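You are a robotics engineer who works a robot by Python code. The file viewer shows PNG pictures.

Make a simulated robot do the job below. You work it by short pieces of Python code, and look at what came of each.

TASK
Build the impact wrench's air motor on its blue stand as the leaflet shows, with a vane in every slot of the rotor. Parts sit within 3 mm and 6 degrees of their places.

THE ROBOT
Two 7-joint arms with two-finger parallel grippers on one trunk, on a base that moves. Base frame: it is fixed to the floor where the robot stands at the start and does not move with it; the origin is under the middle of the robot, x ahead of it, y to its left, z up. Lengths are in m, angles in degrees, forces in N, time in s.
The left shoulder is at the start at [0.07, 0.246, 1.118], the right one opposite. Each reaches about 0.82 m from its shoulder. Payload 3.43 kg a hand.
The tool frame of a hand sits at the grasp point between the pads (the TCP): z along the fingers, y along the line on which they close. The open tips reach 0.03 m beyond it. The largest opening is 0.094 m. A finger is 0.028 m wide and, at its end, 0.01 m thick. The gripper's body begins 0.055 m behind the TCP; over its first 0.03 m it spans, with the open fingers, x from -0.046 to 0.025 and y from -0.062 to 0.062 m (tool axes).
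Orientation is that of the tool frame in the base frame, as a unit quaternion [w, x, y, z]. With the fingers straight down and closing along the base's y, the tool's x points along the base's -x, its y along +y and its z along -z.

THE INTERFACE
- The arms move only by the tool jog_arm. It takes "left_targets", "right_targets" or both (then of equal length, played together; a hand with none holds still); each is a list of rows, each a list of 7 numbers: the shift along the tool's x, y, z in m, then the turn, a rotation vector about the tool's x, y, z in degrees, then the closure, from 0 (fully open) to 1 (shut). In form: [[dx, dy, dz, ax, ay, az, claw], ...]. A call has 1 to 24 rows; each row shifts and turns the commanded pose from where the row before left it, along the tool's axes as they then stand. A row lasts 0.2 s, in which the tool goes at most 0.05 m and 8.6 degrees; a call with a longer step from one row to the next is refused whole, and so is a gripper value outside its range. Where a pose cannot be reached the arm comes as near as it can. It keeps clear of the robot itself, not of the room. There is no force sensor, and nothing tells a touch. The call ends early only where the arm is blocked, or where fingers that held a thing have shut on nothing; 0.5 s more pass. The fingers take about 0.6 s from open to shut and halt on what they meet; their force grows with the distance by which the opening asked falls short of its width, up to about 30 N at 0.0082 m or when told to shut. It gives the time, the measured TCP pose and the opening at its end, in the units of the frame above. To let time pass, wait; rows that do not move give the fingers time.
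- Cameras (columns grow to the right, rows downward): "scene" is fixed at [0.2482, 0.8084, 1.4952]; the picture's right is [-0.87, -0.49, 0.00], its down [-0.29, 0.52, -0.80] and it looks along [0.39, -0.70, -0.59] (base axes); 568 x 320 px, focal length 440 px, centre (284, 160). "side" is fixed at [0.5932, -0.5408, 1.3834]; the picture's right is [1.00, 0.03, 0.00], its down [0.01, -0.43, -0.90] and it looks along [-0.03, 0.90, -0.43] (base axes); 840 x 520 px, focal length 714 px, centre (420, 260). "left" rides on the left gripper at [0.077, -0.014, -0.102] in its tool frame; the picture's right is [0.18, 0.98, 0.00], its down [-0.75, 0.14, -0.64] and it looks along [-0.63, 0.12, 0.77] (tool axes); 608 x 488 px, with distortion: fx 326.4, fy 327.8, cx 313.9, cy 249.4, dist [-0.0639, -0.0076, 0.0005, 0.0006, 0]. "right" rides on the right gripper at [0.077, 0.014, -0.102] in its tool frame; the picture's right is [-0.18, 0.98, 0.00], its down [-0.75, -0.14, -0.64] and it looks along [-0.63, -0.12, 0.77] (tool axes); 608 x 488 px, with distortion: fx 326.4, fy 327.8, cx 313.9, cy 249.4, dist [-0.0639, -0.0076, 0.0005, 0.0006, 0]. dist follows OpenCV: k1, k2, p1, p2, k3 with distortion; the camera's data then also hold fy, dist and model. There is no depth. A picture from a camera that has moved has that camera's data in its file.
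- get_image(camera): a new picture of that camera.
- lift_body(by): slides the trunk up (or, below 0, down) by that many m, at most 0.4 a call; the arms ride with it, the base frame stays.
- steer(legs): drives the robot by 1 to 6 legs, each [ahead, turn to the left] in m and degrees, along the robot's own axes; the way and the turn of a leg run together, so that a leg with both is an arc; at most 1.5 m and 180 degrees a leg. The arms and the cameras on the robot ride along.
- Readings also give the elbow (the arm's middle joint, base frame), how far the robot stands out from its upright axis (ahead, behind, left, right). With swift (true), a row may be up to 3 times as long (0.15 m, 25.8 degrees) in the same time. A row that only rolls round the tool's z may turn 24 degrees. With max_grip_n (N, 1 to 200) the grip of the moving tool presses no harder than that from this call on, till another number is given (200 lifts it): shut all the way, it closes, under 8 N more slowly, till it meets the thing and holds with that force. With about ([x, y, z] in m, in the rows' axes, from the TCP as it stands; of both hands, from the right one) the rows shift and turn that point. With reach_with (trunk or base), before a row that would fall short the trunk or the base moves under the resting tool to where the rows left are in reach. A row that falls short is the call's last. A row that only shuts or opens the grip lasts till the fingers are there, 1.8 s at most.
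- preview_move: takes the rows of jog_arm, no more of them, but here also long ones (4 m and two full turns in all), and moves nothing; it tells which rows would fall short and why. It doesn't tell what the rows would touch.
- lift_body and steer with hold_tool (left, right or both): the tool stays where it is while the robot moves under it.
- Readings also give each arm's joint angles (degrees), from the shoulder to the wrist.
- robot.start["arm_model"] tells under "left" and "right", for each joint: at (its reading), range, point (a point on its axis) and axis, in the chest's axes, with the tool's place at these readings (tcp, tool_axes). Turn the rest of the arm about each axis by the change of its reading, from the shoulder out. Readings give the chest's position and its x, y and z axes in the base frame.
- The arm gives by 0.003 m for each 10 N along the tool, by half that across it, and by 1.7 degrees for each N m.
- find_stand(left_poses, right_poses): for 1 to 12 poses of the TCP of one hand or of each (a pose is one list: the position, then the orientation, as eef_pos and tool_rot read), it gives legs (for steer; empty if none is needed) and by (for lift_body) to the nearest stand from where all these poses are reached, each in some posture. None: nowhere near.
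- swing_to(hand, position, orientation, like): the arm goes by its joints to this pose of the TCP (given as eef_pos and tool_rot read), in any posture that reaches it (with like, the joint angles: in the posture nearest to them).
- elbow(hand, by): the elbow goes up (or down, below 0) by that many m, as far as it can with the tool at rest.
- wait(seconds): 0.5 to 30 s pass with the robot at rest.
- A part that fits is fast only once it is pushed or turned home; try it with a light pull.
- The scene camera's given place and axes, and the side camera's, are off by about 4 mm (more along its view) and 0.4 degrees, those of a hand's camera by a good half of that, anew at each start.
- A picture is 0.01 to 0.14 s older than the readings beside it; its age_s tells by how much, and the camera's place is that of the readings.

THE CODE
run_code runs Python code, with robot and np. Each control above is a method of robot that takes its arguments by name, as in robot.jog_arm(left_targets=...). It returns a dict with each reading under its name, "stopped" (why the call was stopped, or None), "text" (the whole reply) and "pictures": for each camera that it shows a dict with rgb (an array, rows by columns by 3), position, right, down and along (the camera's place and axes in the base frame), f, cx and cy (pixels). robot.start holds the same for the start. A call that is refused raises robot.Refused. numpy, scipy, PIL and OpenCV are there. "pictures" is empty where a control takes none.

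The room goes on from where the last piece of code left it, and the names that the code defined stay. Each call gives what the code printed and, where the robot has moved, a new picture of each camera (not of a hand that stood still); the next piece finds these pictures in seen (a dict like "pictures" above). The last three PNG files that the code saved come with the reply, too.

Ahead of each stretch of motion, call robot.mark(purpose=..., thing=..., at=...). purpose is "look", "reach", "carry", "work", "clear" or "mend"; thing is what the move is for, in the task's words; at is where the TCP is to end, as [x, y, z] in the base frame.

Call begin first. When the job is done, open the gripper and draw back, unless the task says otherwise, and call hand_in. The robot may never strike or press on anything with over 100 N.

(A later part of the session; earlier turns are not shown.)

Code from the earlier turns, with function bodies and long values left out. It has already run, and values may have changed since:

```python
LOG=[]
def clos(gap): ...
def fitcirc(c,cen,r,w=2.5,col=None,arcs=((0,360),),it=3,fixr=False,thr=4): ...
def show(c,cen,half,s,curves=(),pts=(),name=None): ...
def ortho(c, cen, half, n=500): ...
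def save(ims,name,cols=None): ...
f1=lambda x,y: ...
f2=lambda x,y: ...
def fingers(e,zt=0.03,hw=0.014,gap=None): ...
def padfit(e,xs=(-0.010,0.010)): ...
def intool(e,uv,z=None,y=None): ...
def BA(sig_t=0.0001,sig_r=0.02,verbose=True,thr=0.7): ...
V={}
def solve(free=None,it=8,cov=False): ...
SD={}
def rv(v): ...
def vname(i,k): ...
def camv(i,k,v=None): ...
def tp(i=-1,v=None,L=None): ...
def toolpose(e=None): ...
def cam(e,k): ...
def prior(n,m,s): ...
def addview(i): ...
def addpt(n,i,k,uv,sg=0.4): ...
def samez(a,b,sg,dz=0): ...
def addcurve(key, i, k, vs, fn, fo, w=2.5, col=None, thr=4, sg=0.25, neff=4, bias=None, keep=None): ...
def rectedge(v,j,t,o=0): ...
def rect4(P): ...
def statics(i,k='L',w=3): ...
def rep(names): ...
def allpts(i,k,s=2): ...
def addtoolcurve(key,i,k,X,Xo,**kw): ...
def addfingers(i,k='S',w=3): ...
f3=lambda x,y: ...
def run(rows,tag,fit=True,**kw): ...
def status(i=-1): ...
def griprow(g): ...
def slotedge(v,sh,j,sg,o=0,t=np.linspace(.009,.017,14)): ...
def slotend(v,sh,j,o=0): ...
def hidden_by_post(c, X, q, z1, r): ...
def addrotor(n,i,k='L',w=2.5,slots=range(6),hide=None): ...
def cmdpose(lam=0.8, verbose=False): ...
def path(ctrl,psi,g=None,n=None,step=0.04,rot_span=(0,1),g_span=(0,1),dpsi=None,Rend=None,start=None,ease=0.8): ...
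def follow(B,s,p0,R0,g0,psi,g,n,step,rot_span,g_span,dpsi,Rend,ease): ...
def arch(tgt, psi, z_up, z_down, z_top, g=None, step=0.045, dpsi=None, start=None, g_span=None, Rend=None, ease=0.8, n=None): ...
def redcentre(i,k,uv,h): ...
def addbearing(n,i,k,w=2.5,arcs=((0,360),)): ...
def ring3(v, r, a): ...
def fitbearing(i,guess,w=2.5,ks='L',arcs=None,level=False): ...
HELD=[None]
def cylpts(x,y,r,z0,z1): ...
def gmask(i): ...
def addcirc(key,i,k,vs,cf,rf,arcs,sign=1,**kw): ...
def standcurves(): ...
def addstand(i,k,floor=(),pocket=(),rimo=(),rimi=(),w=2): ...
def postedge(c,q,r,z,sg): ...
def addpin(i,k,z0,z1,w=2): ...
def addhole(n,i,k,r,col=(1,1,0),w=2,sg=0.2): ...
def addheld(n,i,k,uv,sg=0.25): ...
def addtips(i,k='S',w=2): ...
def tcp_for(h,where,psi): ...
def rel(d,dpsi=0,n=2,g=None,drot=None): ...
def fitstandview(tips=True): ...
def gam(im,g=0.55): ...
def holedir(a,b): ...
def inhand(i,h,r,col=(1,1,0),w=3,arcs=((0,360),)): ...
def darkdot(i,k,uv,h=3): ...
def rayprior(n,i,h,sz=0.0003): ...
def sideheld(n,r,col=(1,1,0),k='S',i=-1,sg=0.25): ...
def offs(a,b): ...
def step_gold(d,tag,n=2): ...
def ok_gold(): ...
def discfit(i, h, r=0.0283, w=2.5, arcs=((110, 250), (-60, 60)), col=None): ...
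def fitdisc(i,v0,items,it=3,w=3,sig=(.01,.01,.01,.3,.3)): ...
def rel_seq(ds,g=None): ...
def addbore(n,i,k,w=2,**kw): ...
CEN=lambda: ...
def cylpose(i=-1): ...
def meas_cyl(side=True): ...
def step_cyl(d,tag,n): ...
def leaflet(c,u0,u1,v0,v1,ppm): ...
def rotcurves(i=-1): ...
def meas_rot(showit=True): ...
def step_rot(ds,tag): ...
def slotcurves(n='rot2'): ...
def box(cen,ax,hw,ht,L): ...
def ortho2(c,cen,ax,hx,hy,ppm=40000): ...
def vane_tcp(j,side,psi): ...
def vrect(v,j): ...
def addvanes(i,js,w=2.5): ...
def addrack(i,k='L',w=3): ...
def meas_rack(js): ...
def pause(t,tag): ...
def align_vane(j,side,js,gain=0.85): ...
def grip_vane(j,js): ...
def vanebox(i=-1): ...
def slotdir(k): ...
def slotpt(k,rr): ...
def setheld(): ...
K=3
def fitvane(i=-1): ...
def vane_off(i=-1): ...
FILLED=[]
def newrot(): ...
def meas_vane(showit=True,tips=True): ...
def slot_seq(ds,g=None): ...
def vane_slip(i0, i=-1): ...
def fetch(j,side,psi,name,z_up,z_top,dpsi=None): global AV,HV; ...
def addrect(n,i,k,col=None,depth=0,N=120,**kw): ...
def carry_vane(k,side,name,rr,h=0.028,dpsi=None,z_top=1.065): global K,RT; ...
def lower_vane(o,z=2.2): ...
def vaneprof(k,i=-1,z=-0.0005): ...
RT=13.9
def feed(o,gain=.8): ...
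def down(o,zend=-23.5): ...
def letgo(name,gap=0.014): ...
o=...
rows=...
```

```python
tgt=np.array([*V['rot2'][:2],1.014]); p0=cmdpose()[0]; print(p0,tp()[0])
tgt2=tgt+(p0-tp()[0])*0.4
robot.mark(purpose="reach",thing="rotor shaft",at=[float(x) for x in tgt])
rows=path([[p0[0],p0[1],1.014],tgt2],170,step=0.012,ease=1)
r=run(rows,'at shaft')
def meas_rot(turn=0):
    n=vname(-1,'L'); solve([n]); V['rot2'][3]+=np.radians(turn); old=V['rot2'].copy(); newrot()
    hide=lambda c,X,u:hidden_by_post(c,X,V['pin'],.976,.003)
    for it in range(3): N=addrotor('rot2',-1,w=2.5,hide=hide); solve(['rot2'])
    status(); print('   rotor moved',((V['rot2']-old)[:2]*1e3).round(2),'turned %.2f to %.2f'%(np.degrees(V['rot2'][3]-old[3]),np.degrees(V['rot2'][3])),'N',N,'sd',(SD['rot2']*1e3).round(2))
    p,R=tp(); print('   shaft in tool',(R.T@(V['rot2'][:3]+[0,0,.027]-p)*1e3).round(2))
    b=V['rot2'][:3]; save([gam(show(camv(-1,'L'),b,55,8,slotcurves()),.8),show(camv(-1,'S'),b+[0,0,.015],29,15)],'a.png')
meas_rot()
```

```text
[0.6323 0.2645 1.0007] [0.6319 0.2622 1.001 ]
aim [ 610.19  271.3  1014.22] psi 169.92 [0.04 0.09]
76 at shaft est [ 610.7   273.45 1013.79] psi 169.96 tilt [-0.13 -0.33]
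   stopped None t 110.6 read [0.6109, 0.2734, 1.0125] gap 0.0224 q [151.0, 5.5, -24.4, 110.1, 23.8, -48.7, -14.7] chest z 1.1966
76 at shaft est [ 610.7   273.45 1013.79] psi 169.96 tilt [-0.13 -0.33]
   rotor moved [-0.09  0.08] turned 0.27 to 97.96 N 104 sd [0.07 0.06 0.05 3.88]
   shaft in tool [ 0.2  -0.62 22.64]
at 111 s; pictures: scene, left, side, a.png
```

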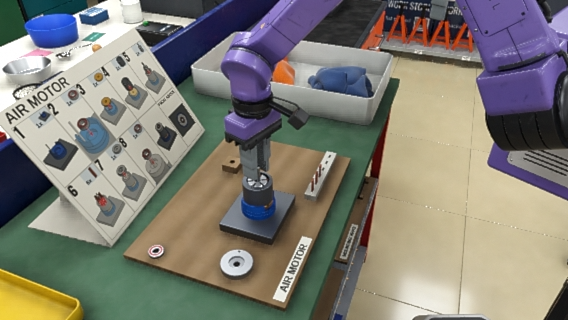

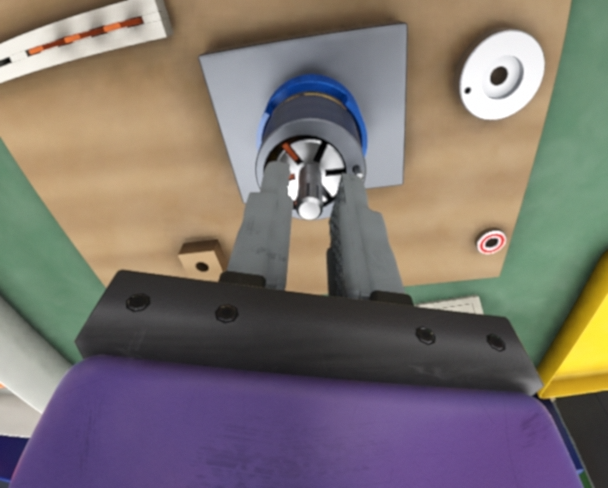

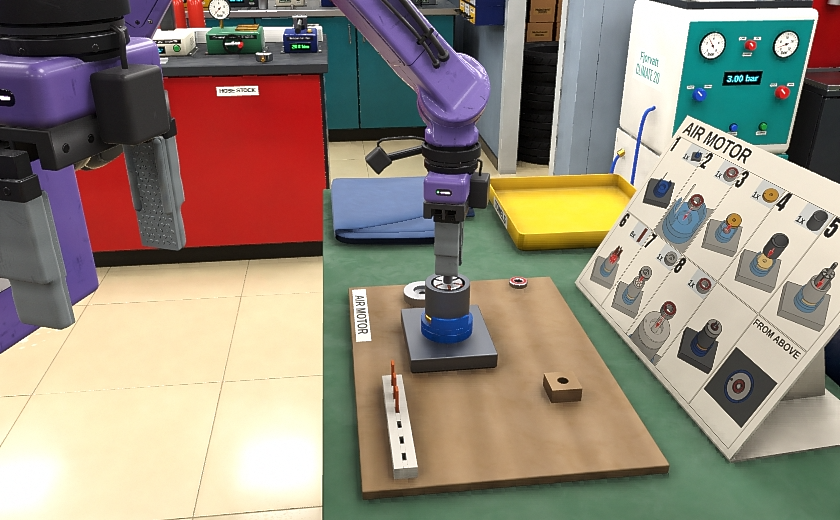

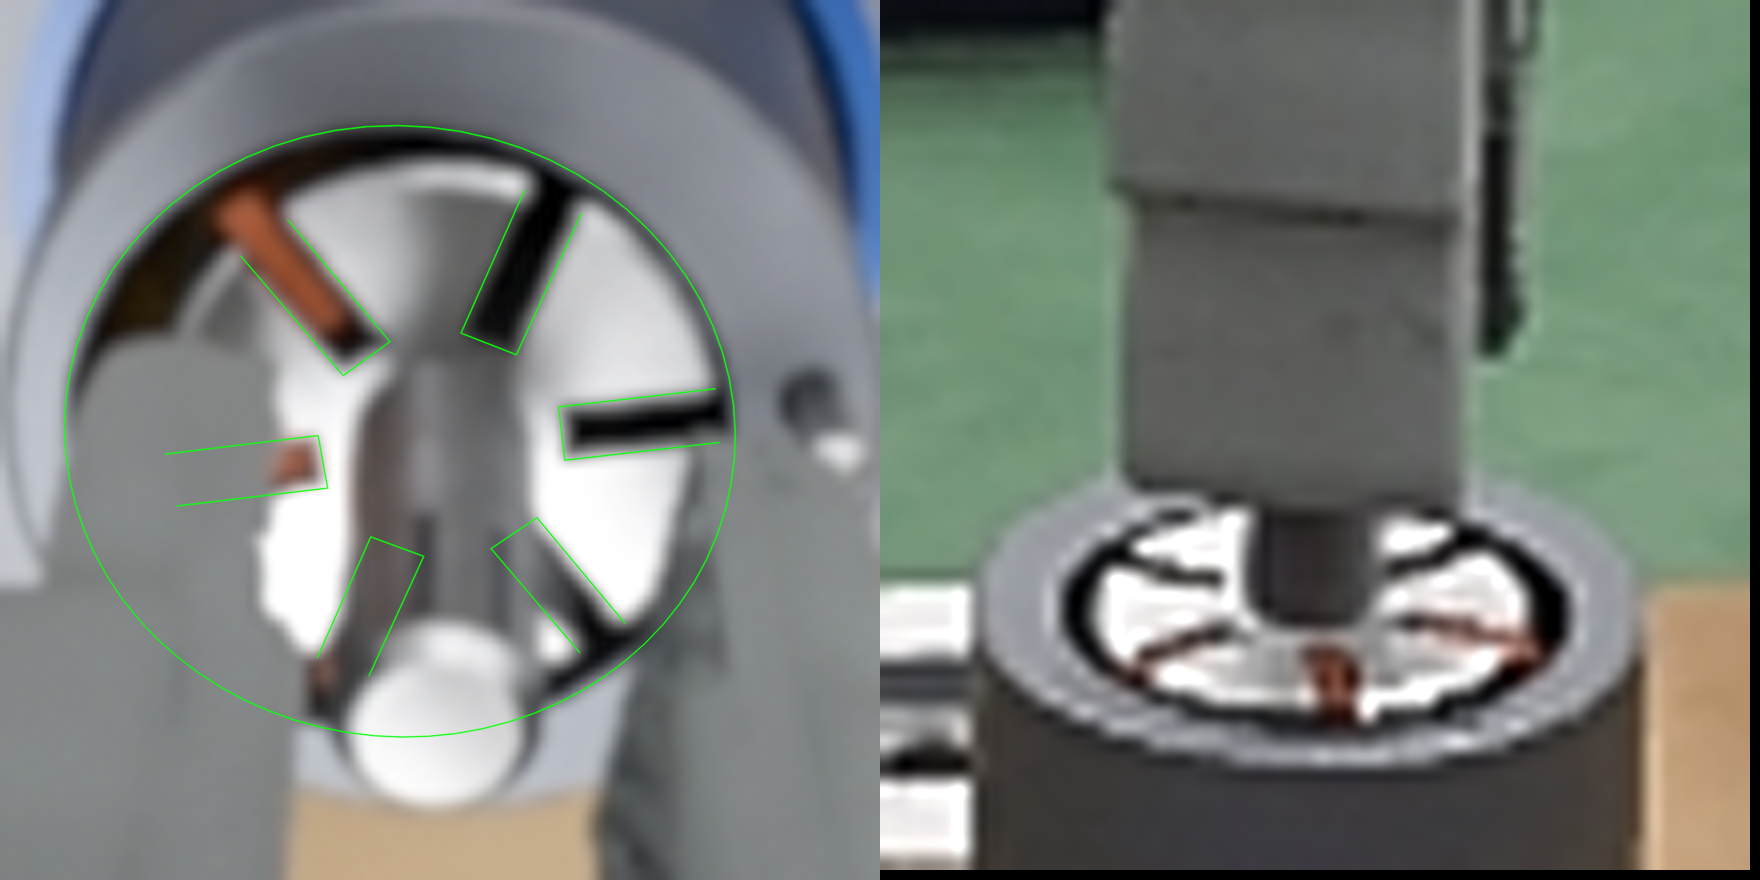

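```python
robot.mark(purpose="work",thing="rotor (turn the empty slots to the roomy side)",at=[float(x) for x in tp()[0]])
r=run(griprow(1),'pinch shaft',max_grip_n=4); LOG[-1]['contact']=True
r=run([[0,0,0,0,0,a,1.] for a in (8,14,17,17,17,12,5)],'turn rotor'); LOG[-1]['contact']=True
meas_rot(-90)
```

```text
aim [ 610.7   273.45 1013.79] psi 169.96 [-0.13 -0.33]
77 pinch shaft est [ 611.08  273.32 1014.39] psi 170.06 tilt [-0.21 -0.26]
   stopped None t 112.1 read [0.6125, 0.2734, 1.014] gap 0.0118 q [150.9, 5.4, -24.4, 110.0, 23.8, -48.9, -14.5] chest z 1.1966
aim [ 611.08  273.32 1014.39] psi 80.06 [-0.21 -0.26]
78 turn rotor est [ 610.76  272.96 1012.78] psi 80.06 tilt [-0.19  0.18]
   stopped None t 114.2 read [0.6102, 0.2722, 1.0139] gap 0.0118 q [157.9, 24.9, -14.1, 110.3, -11.2, -51.0, -76.7] chest z 1.1966
78 turn rotor est [ 610.76  272.96 1012.78] psi 80.06 tilt [-0.19  0.18]
   rotor moved [-0.28 -0.17] turned 5.90 to 13.86 N 43 sd [ 0.22  0.12  0.05 14.39]
   shaft in tool [-0.54 -0.54 21.62]
at 114 s; pictures: scene, left, side, a.png
```

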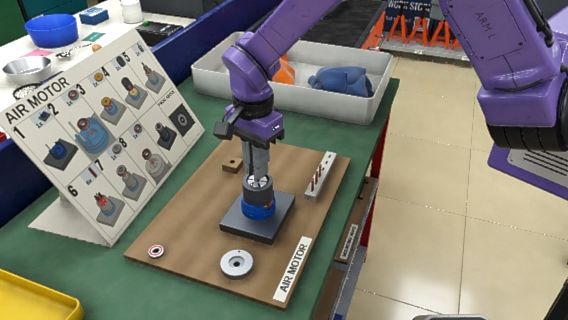

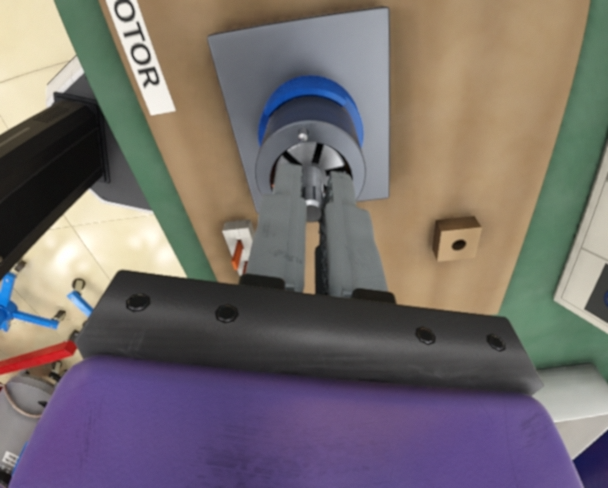

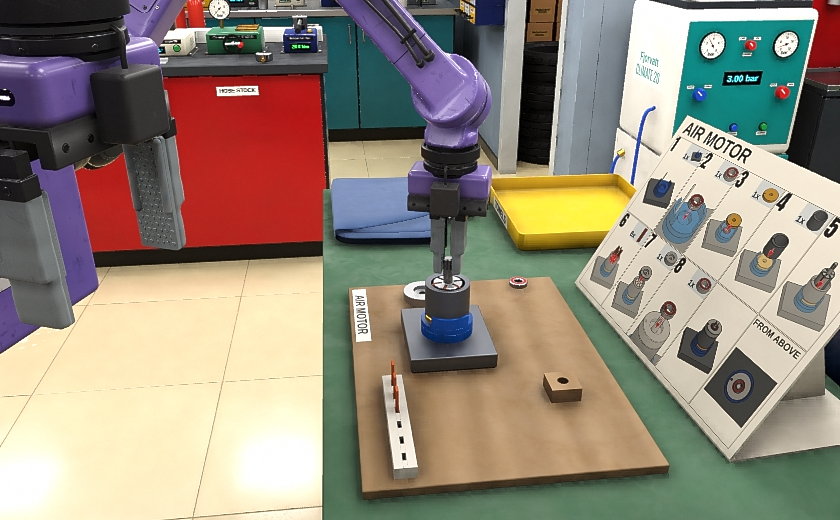

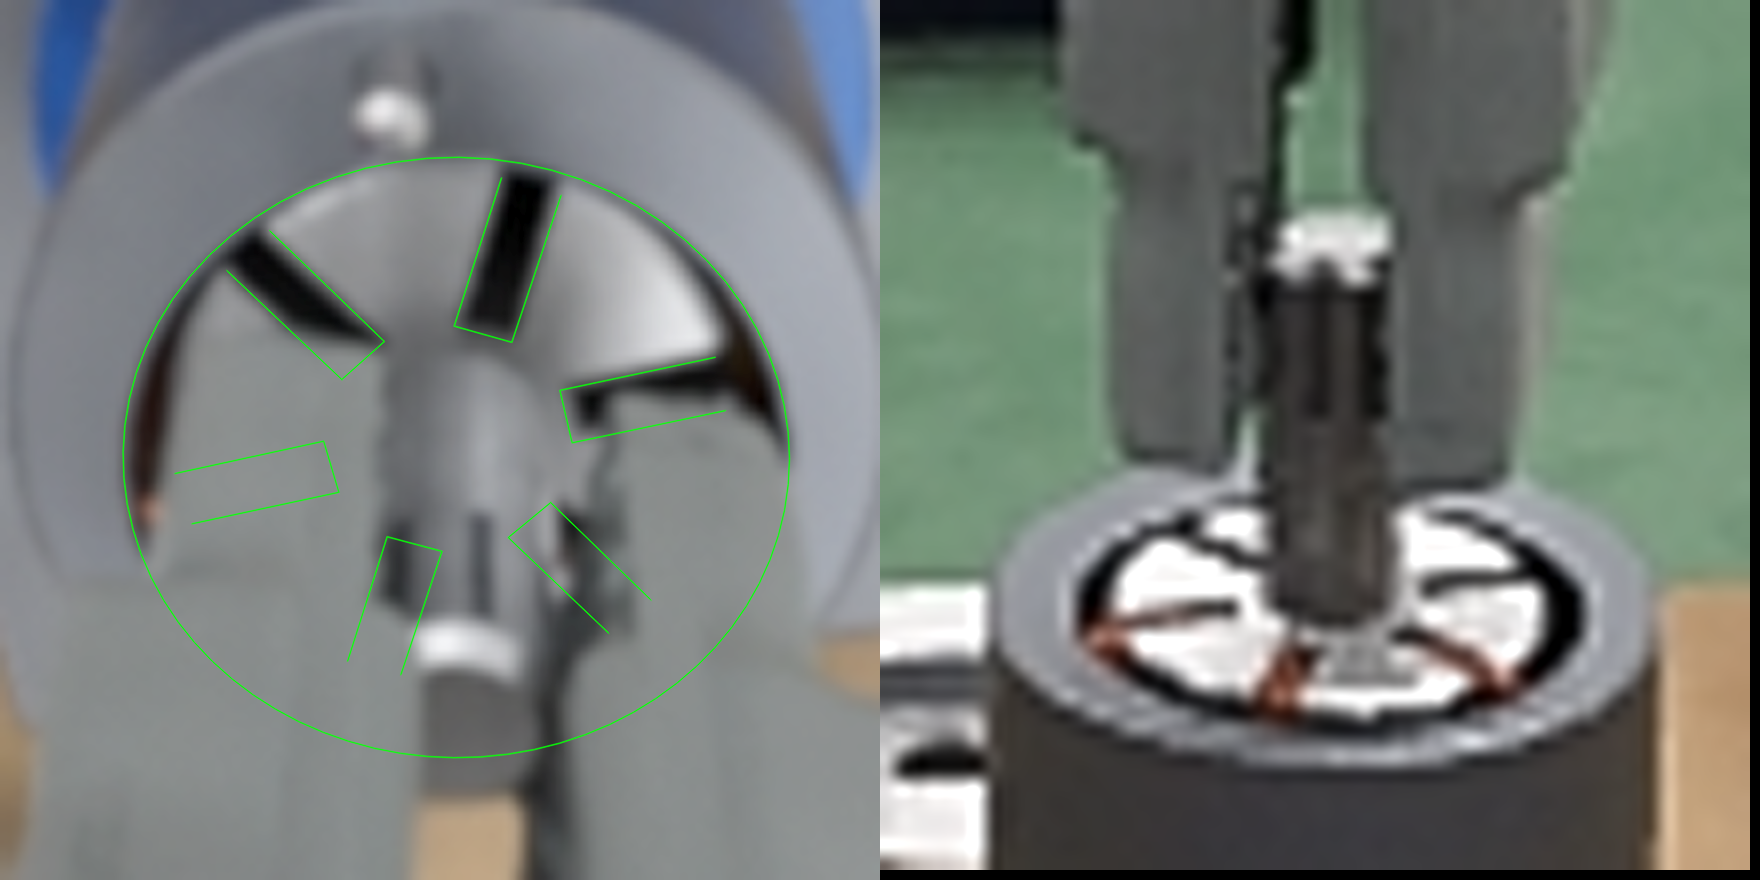

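```python
V['rot2'][3]+=np.radians(60); print(np.degrees(V['rot2'][3]))
def avgimg(cam,n=8):
    return np.mean([robot.get_image(camera=cam)['pictures'][cam]['rgb'].astype(float) for _ in range(n)],0)
b=V['rot2'][:3]
ims=[ortho(camv(i,'S'),b,.031,560) for i in(76,77,78)]+[ortho(camv(i,'L'),b,.031,560) for i in(76,77,78)]
save([gam(x,.8) for x in ims],'a.png',3)
save([show(camv(i,'S'),b+[0,0,-.02],50,6) for i in(76,77,78)]+[show(camv(i,'C'),b+[0,0,-.02],33,9) for i in(76,77,78)],'b.png',3)
```

```text
73.85511376217123
at 114 s; pictures: a.png, b.png
```

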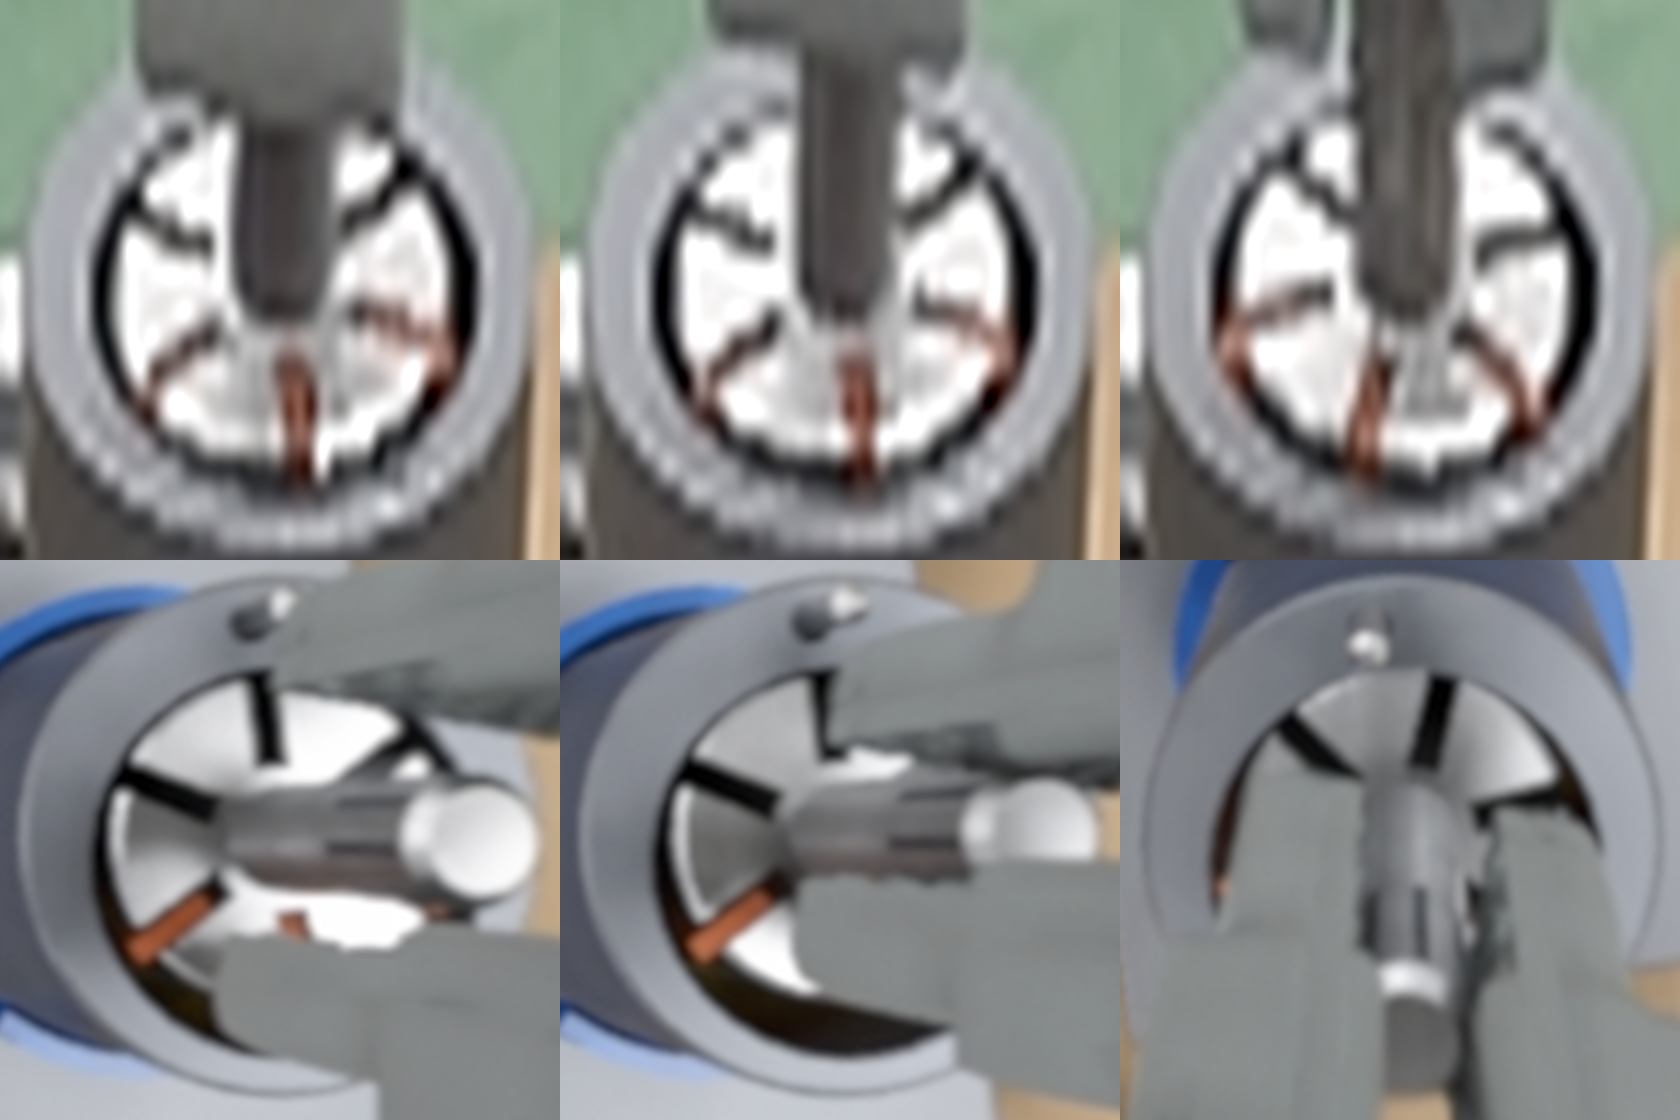

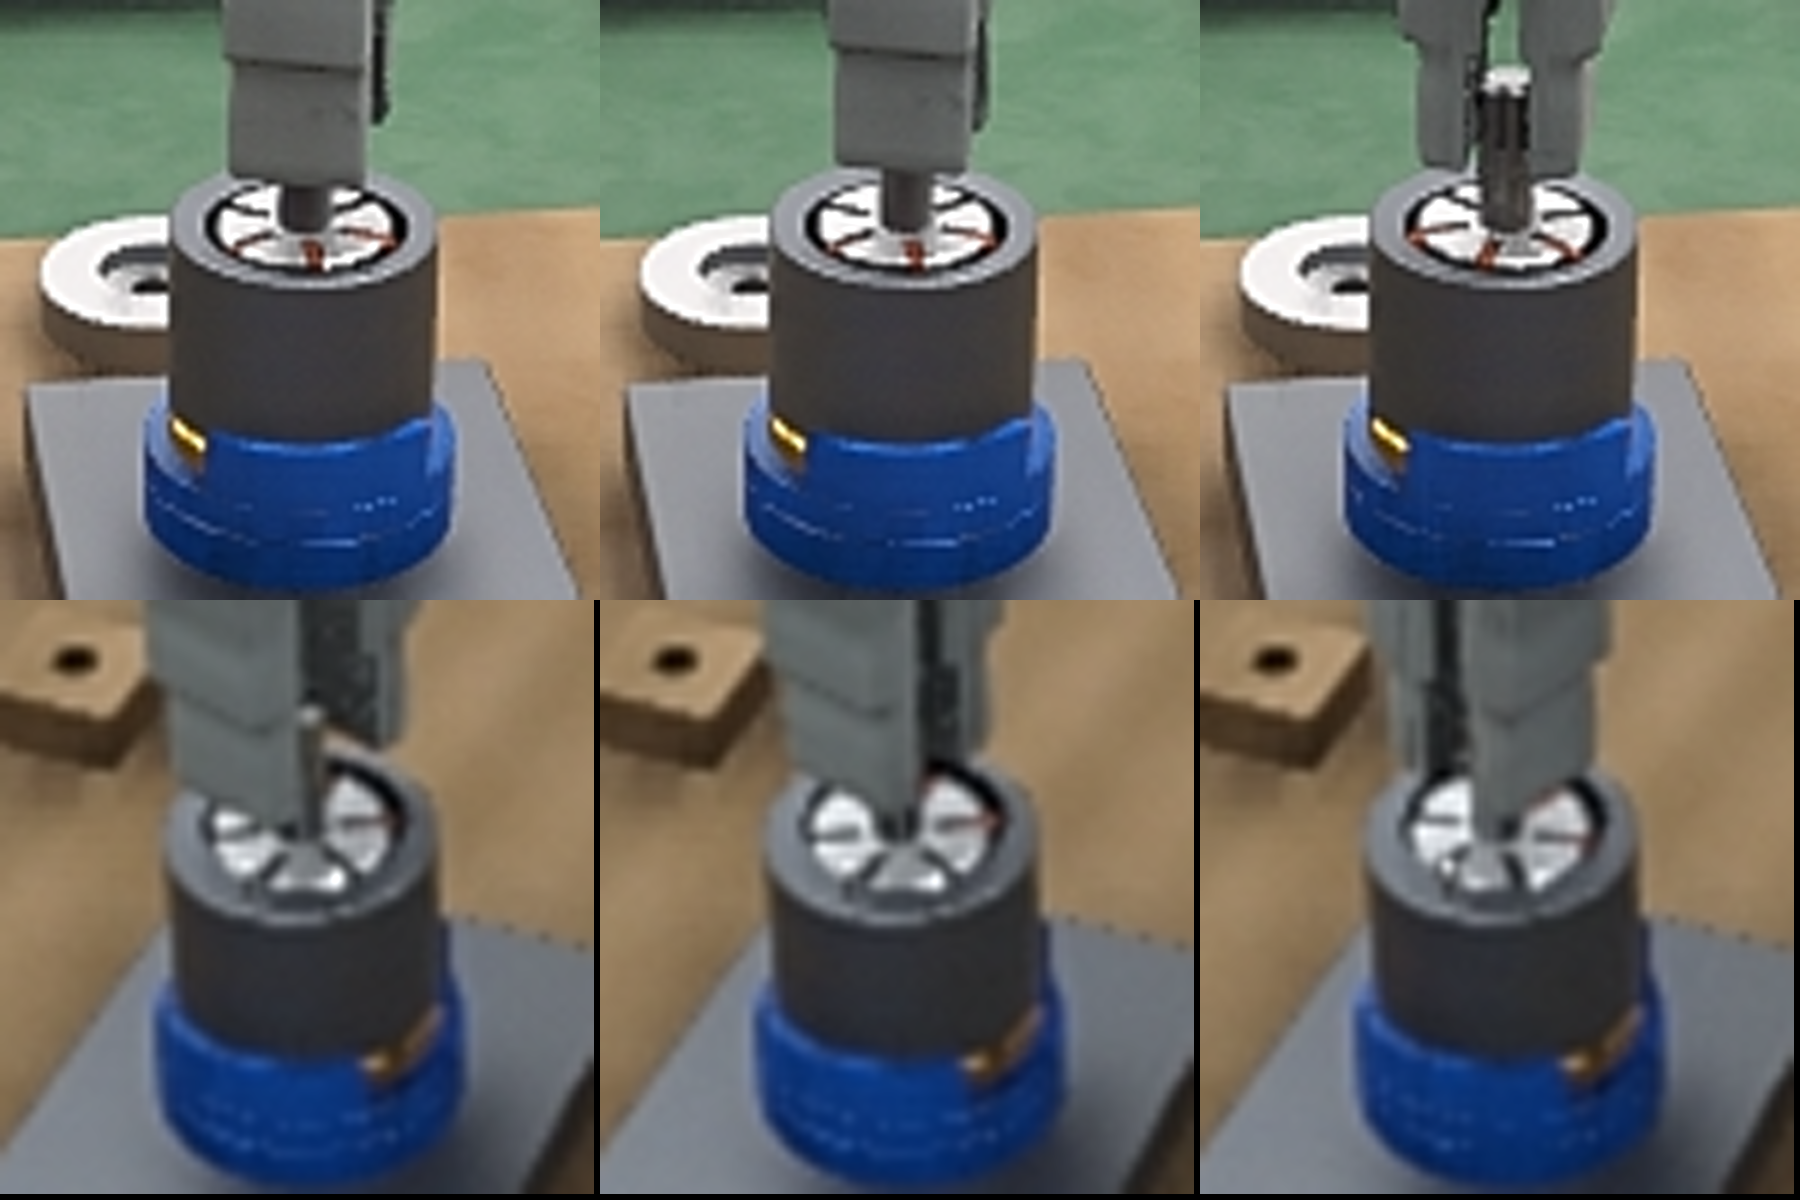

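```python
print([(i,e['tag'],e['r']['left_finger_gap']) for i,e in enumerate(LOG) if 'rotor' in e['tag']], V['rot2'], CEN())
p,R=tp(); d=R.T@np.array([-.0004,-.0007,0])
rows=[[float(d[0]),float(d[1]),0,0,0,0,1.],[0,0,0,0,0,0,1.]]+[[0,0,0,0,0,a,1.] for a in (4,8,10,9,5)]
r=run(rows,'turn rotor',max_grip_n=13); LOG[-1]['contact']=True
b=V['rot2'][:3]
save([gam(ortho(camv(-1,k),b,.031,700),.8) for k in 'LS'],'a.png')
```

```text
[(40, 'at rotor', 0.0276), (41, 'grip rotor', 0.0116), (42, 'rotor over cyl', 0.0115), (43, 'rotor at bore', 0.0115), (44, 'rotor in bore', 0.0115), (45, 'rotor stub in gold', 0.0115), (46, 'rotor stub in bearing', 0.0115), (47, 'rotor seated', 0.0115), (48, 'rotor released', 0.0302), (78, 'turn rotor', 0.0118)] [0.6101 0.2726 0.9642 1.289 ] [0.6103 0.2732 0.9117]
aim [ 610.36  272.26 1012.78] psi 44.06 [-0.19  0.18]
79 turn rotor est [ 610.89  271.22 1013.28] psi 44.00 tilt [-0.4  0.4]
   stopped None t 116.1 read [0.6101, 0.2723, 1.0143] gap 0.0119 q [159.7, 32.5, -10.2, 110.3, -21.7, -55.8, -102.5] chest z 1.1963
at 116 s; pictures: scene, left, side, a.png
```

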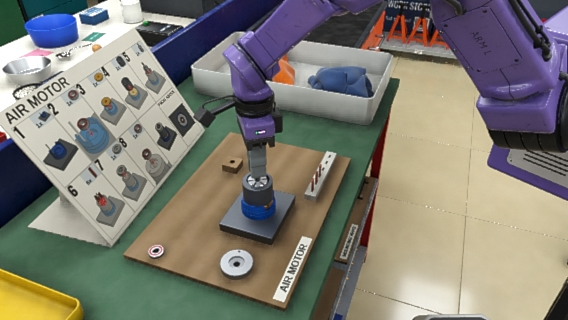

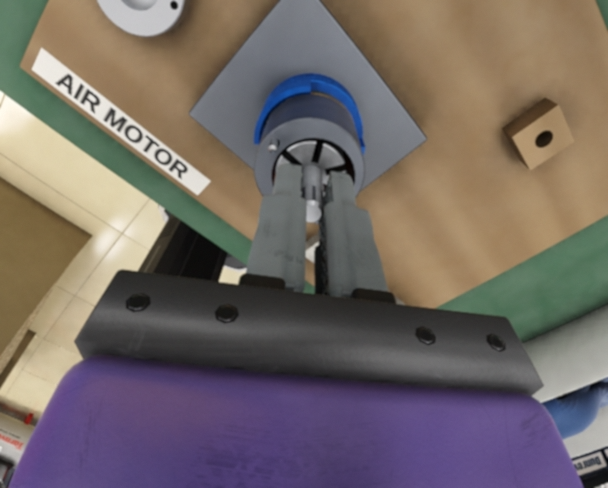

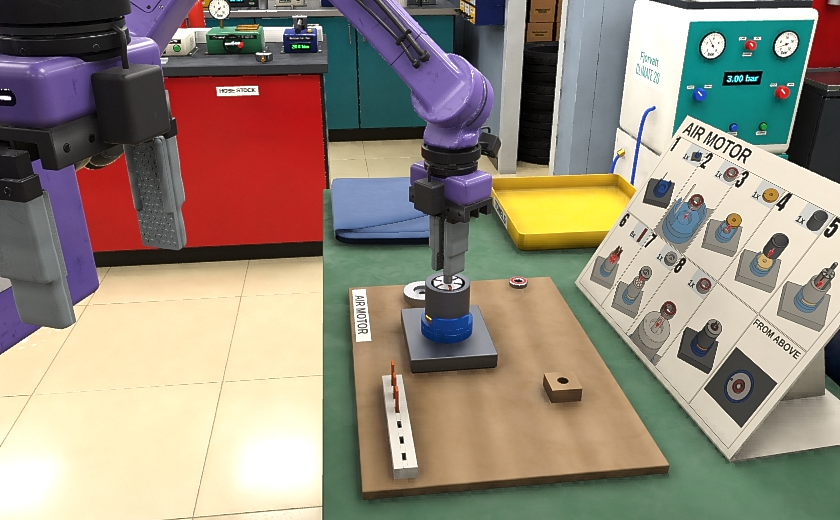

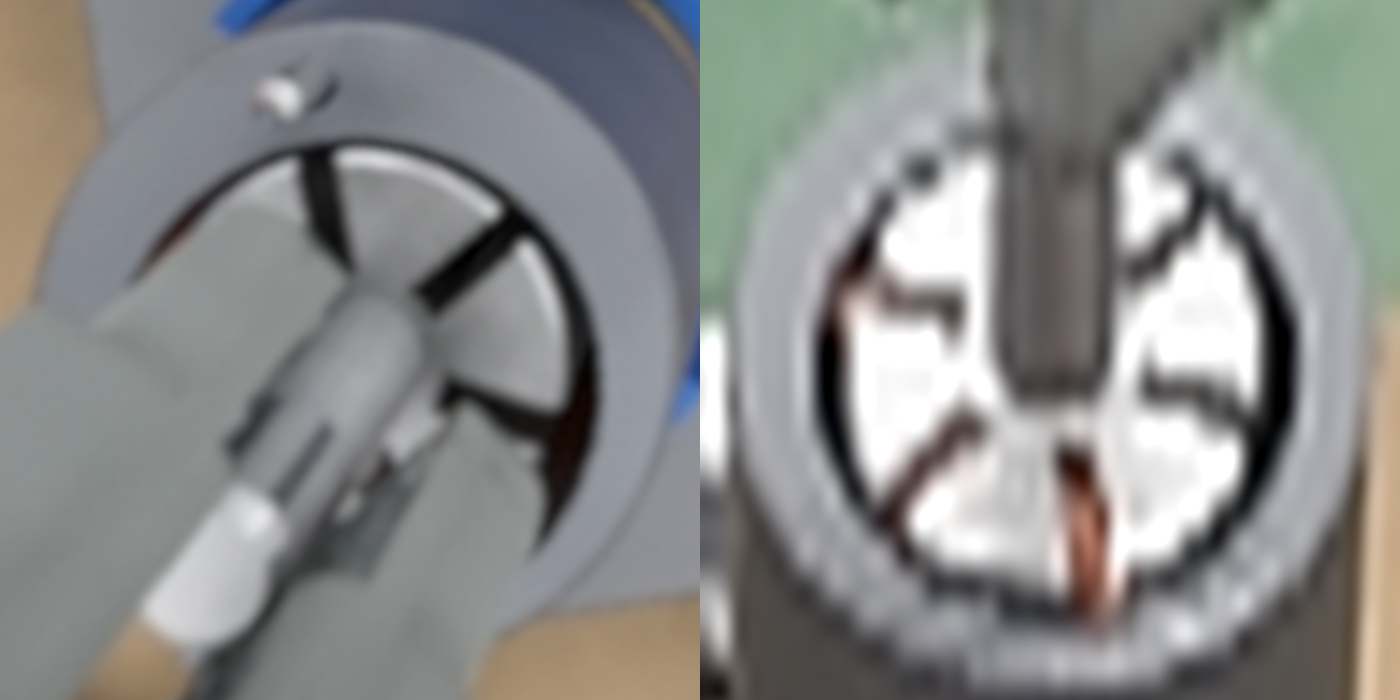

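```python
meas_rot(-32); ang=np.degrees(V['rot2'][3])-(98.3-120)+1.0; print(ang)
p,R=tp(); d=R.T@np.array([-.0003,.0007,-.0003])
rows=[[float(d[0]),float(d[1]),float(d[2]),0,0,float(ang*.06),1.]]+[[0,0,0,0,0,float(ang*a),1.] for a in (.14,.2,.21,.2,.13,.06)]
print(robot.preview_move(left_targets=rows)['text'][:300])
r=run(rows,'turn rotor'); LOG[-1]['contact']=True
meas_rot(-ang+1)
b=V['rot2'][:3]
save([gam(ortho(camv(-1,k),b,.031,700),.8) for k in 'LS'],'b.png')
```

```text
79 turn rotor est [ 610.89  271.22 1013.28] psi 44.00 tilt [-0.4  0.4]
   rotor moved [ 0.33 -1.11] turned -1.45 to 40.41 N 49 sd [0.11 0.13 0.05 8.65]
   shaft in tool [-0.18 -0.31 22.12]
63.108487061813456
every row is in reach
aim [ 610.59  271.92 1012.98] psi 340.90 [-0.4  0.4]
80 turn rotor est [ 609.89  272.59 1012.9 ] psi 340.91 tilt [0.02 0.17]
   stopped None t 118.3 read [0.6092, 0.2731, 1.0132] gap 0.0119 q [162.9, 49.0, -3.1, 110.8, -37.9, -67.9, -149.4] chest z 1.1964
80 turn rotor est [ 609.89  272.59 1012.9 ] psi 340.91 tilt [0.02 0.17]
   rotor moved [-0.84  1.17] turned 0.58 to -21.12 N 48 sd [0.09 0.14 0.05 8.57]
   shaft in tool [-0.32  0.12 21.72]
at 118 s; pictures: scene, left, side, a.png, b.png
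```

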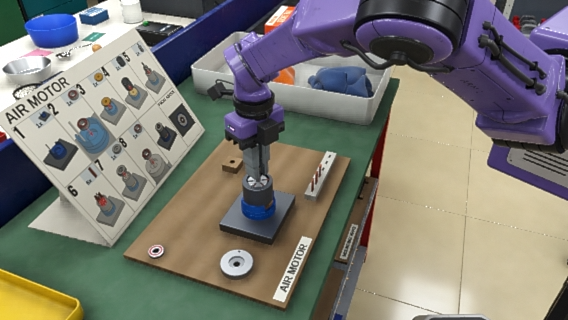

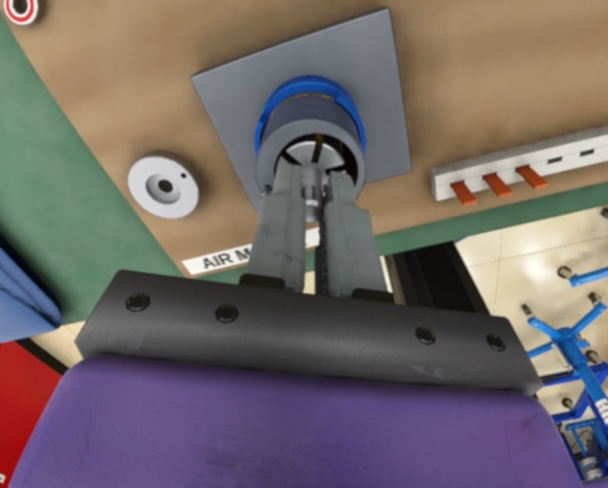

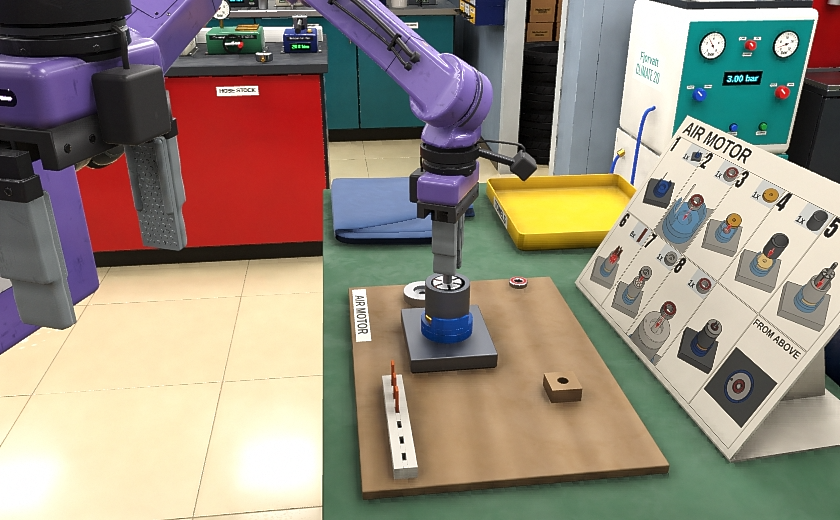

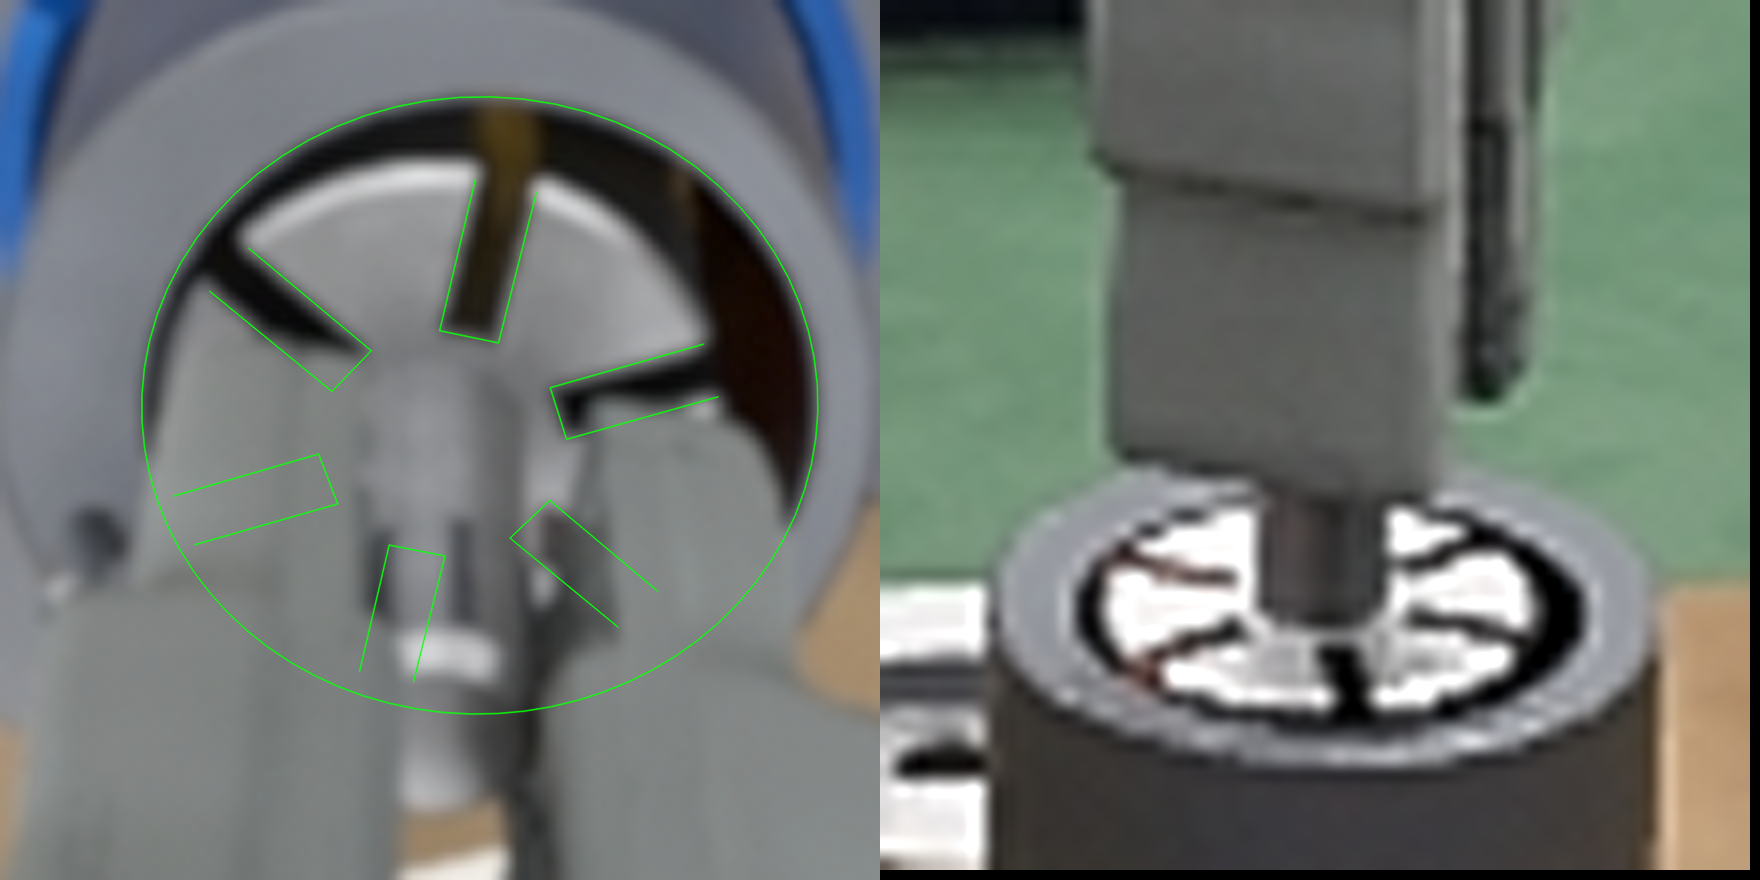

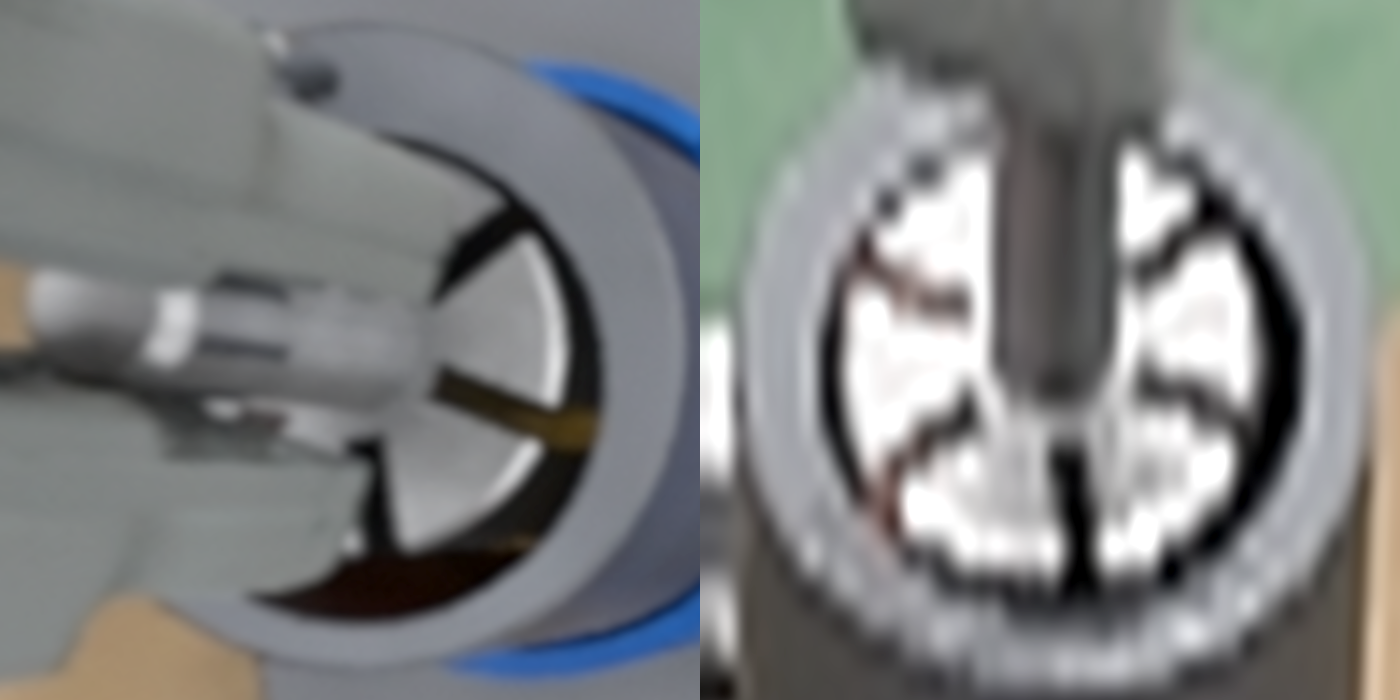

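```python
print(robot.preview_move(left_targets=[[0,0,0,0,0,15.2,1.]]*4)['text'][:500])
g=clos(0.020)
rows=griprow(g)+[[0,0,0,0,0,-a,g] for a in (12,19,19,12)]
r=run(rows,'wind back'); 
meas_rot(0)
b=V['rot2'][:3]
save([gam(ortho(camv(-1,k),b,.031,600),.8) for k in 'LSC'],'b.png',3)
```

```text
left hand would fall short: row 4 (row 4: joint 3, 7 at its end (1 is at the shoulder); short by 0.001 m and 4.0 degrees; another posture of the arm reaches the last pose; with reach_with the robot looks for a place from which the rows are in reach)
aim [ 609.89  272.59 1012.9 ] psi 42.91 [0.02 0.17]
81 wind back est [ 610.02  271.87 1014.11] psi 42.89 tilt [-0.18  0.04]
   stopped None t 120.1 read [0.6113, 0.2725, 1.0148] gap 0.0196 q [160.4, 33.4, -10.3, 110.6, -22.5, -55.8, -103.3] chest z 1.1964
81 wind back est [ 610.02  271.87 1014.11] psi 42.89 tilt [-0.18  0.04]
   rotor moved [ 0.51 -0.07] turned -0.02 to -21.14 N 89 sd [0.05 0.08 0.05 4.36]
   shaft in tool [ 0.56 -0.42 22.94]
at 120 s; pictures: scene, left, side, a.png, b.png
```

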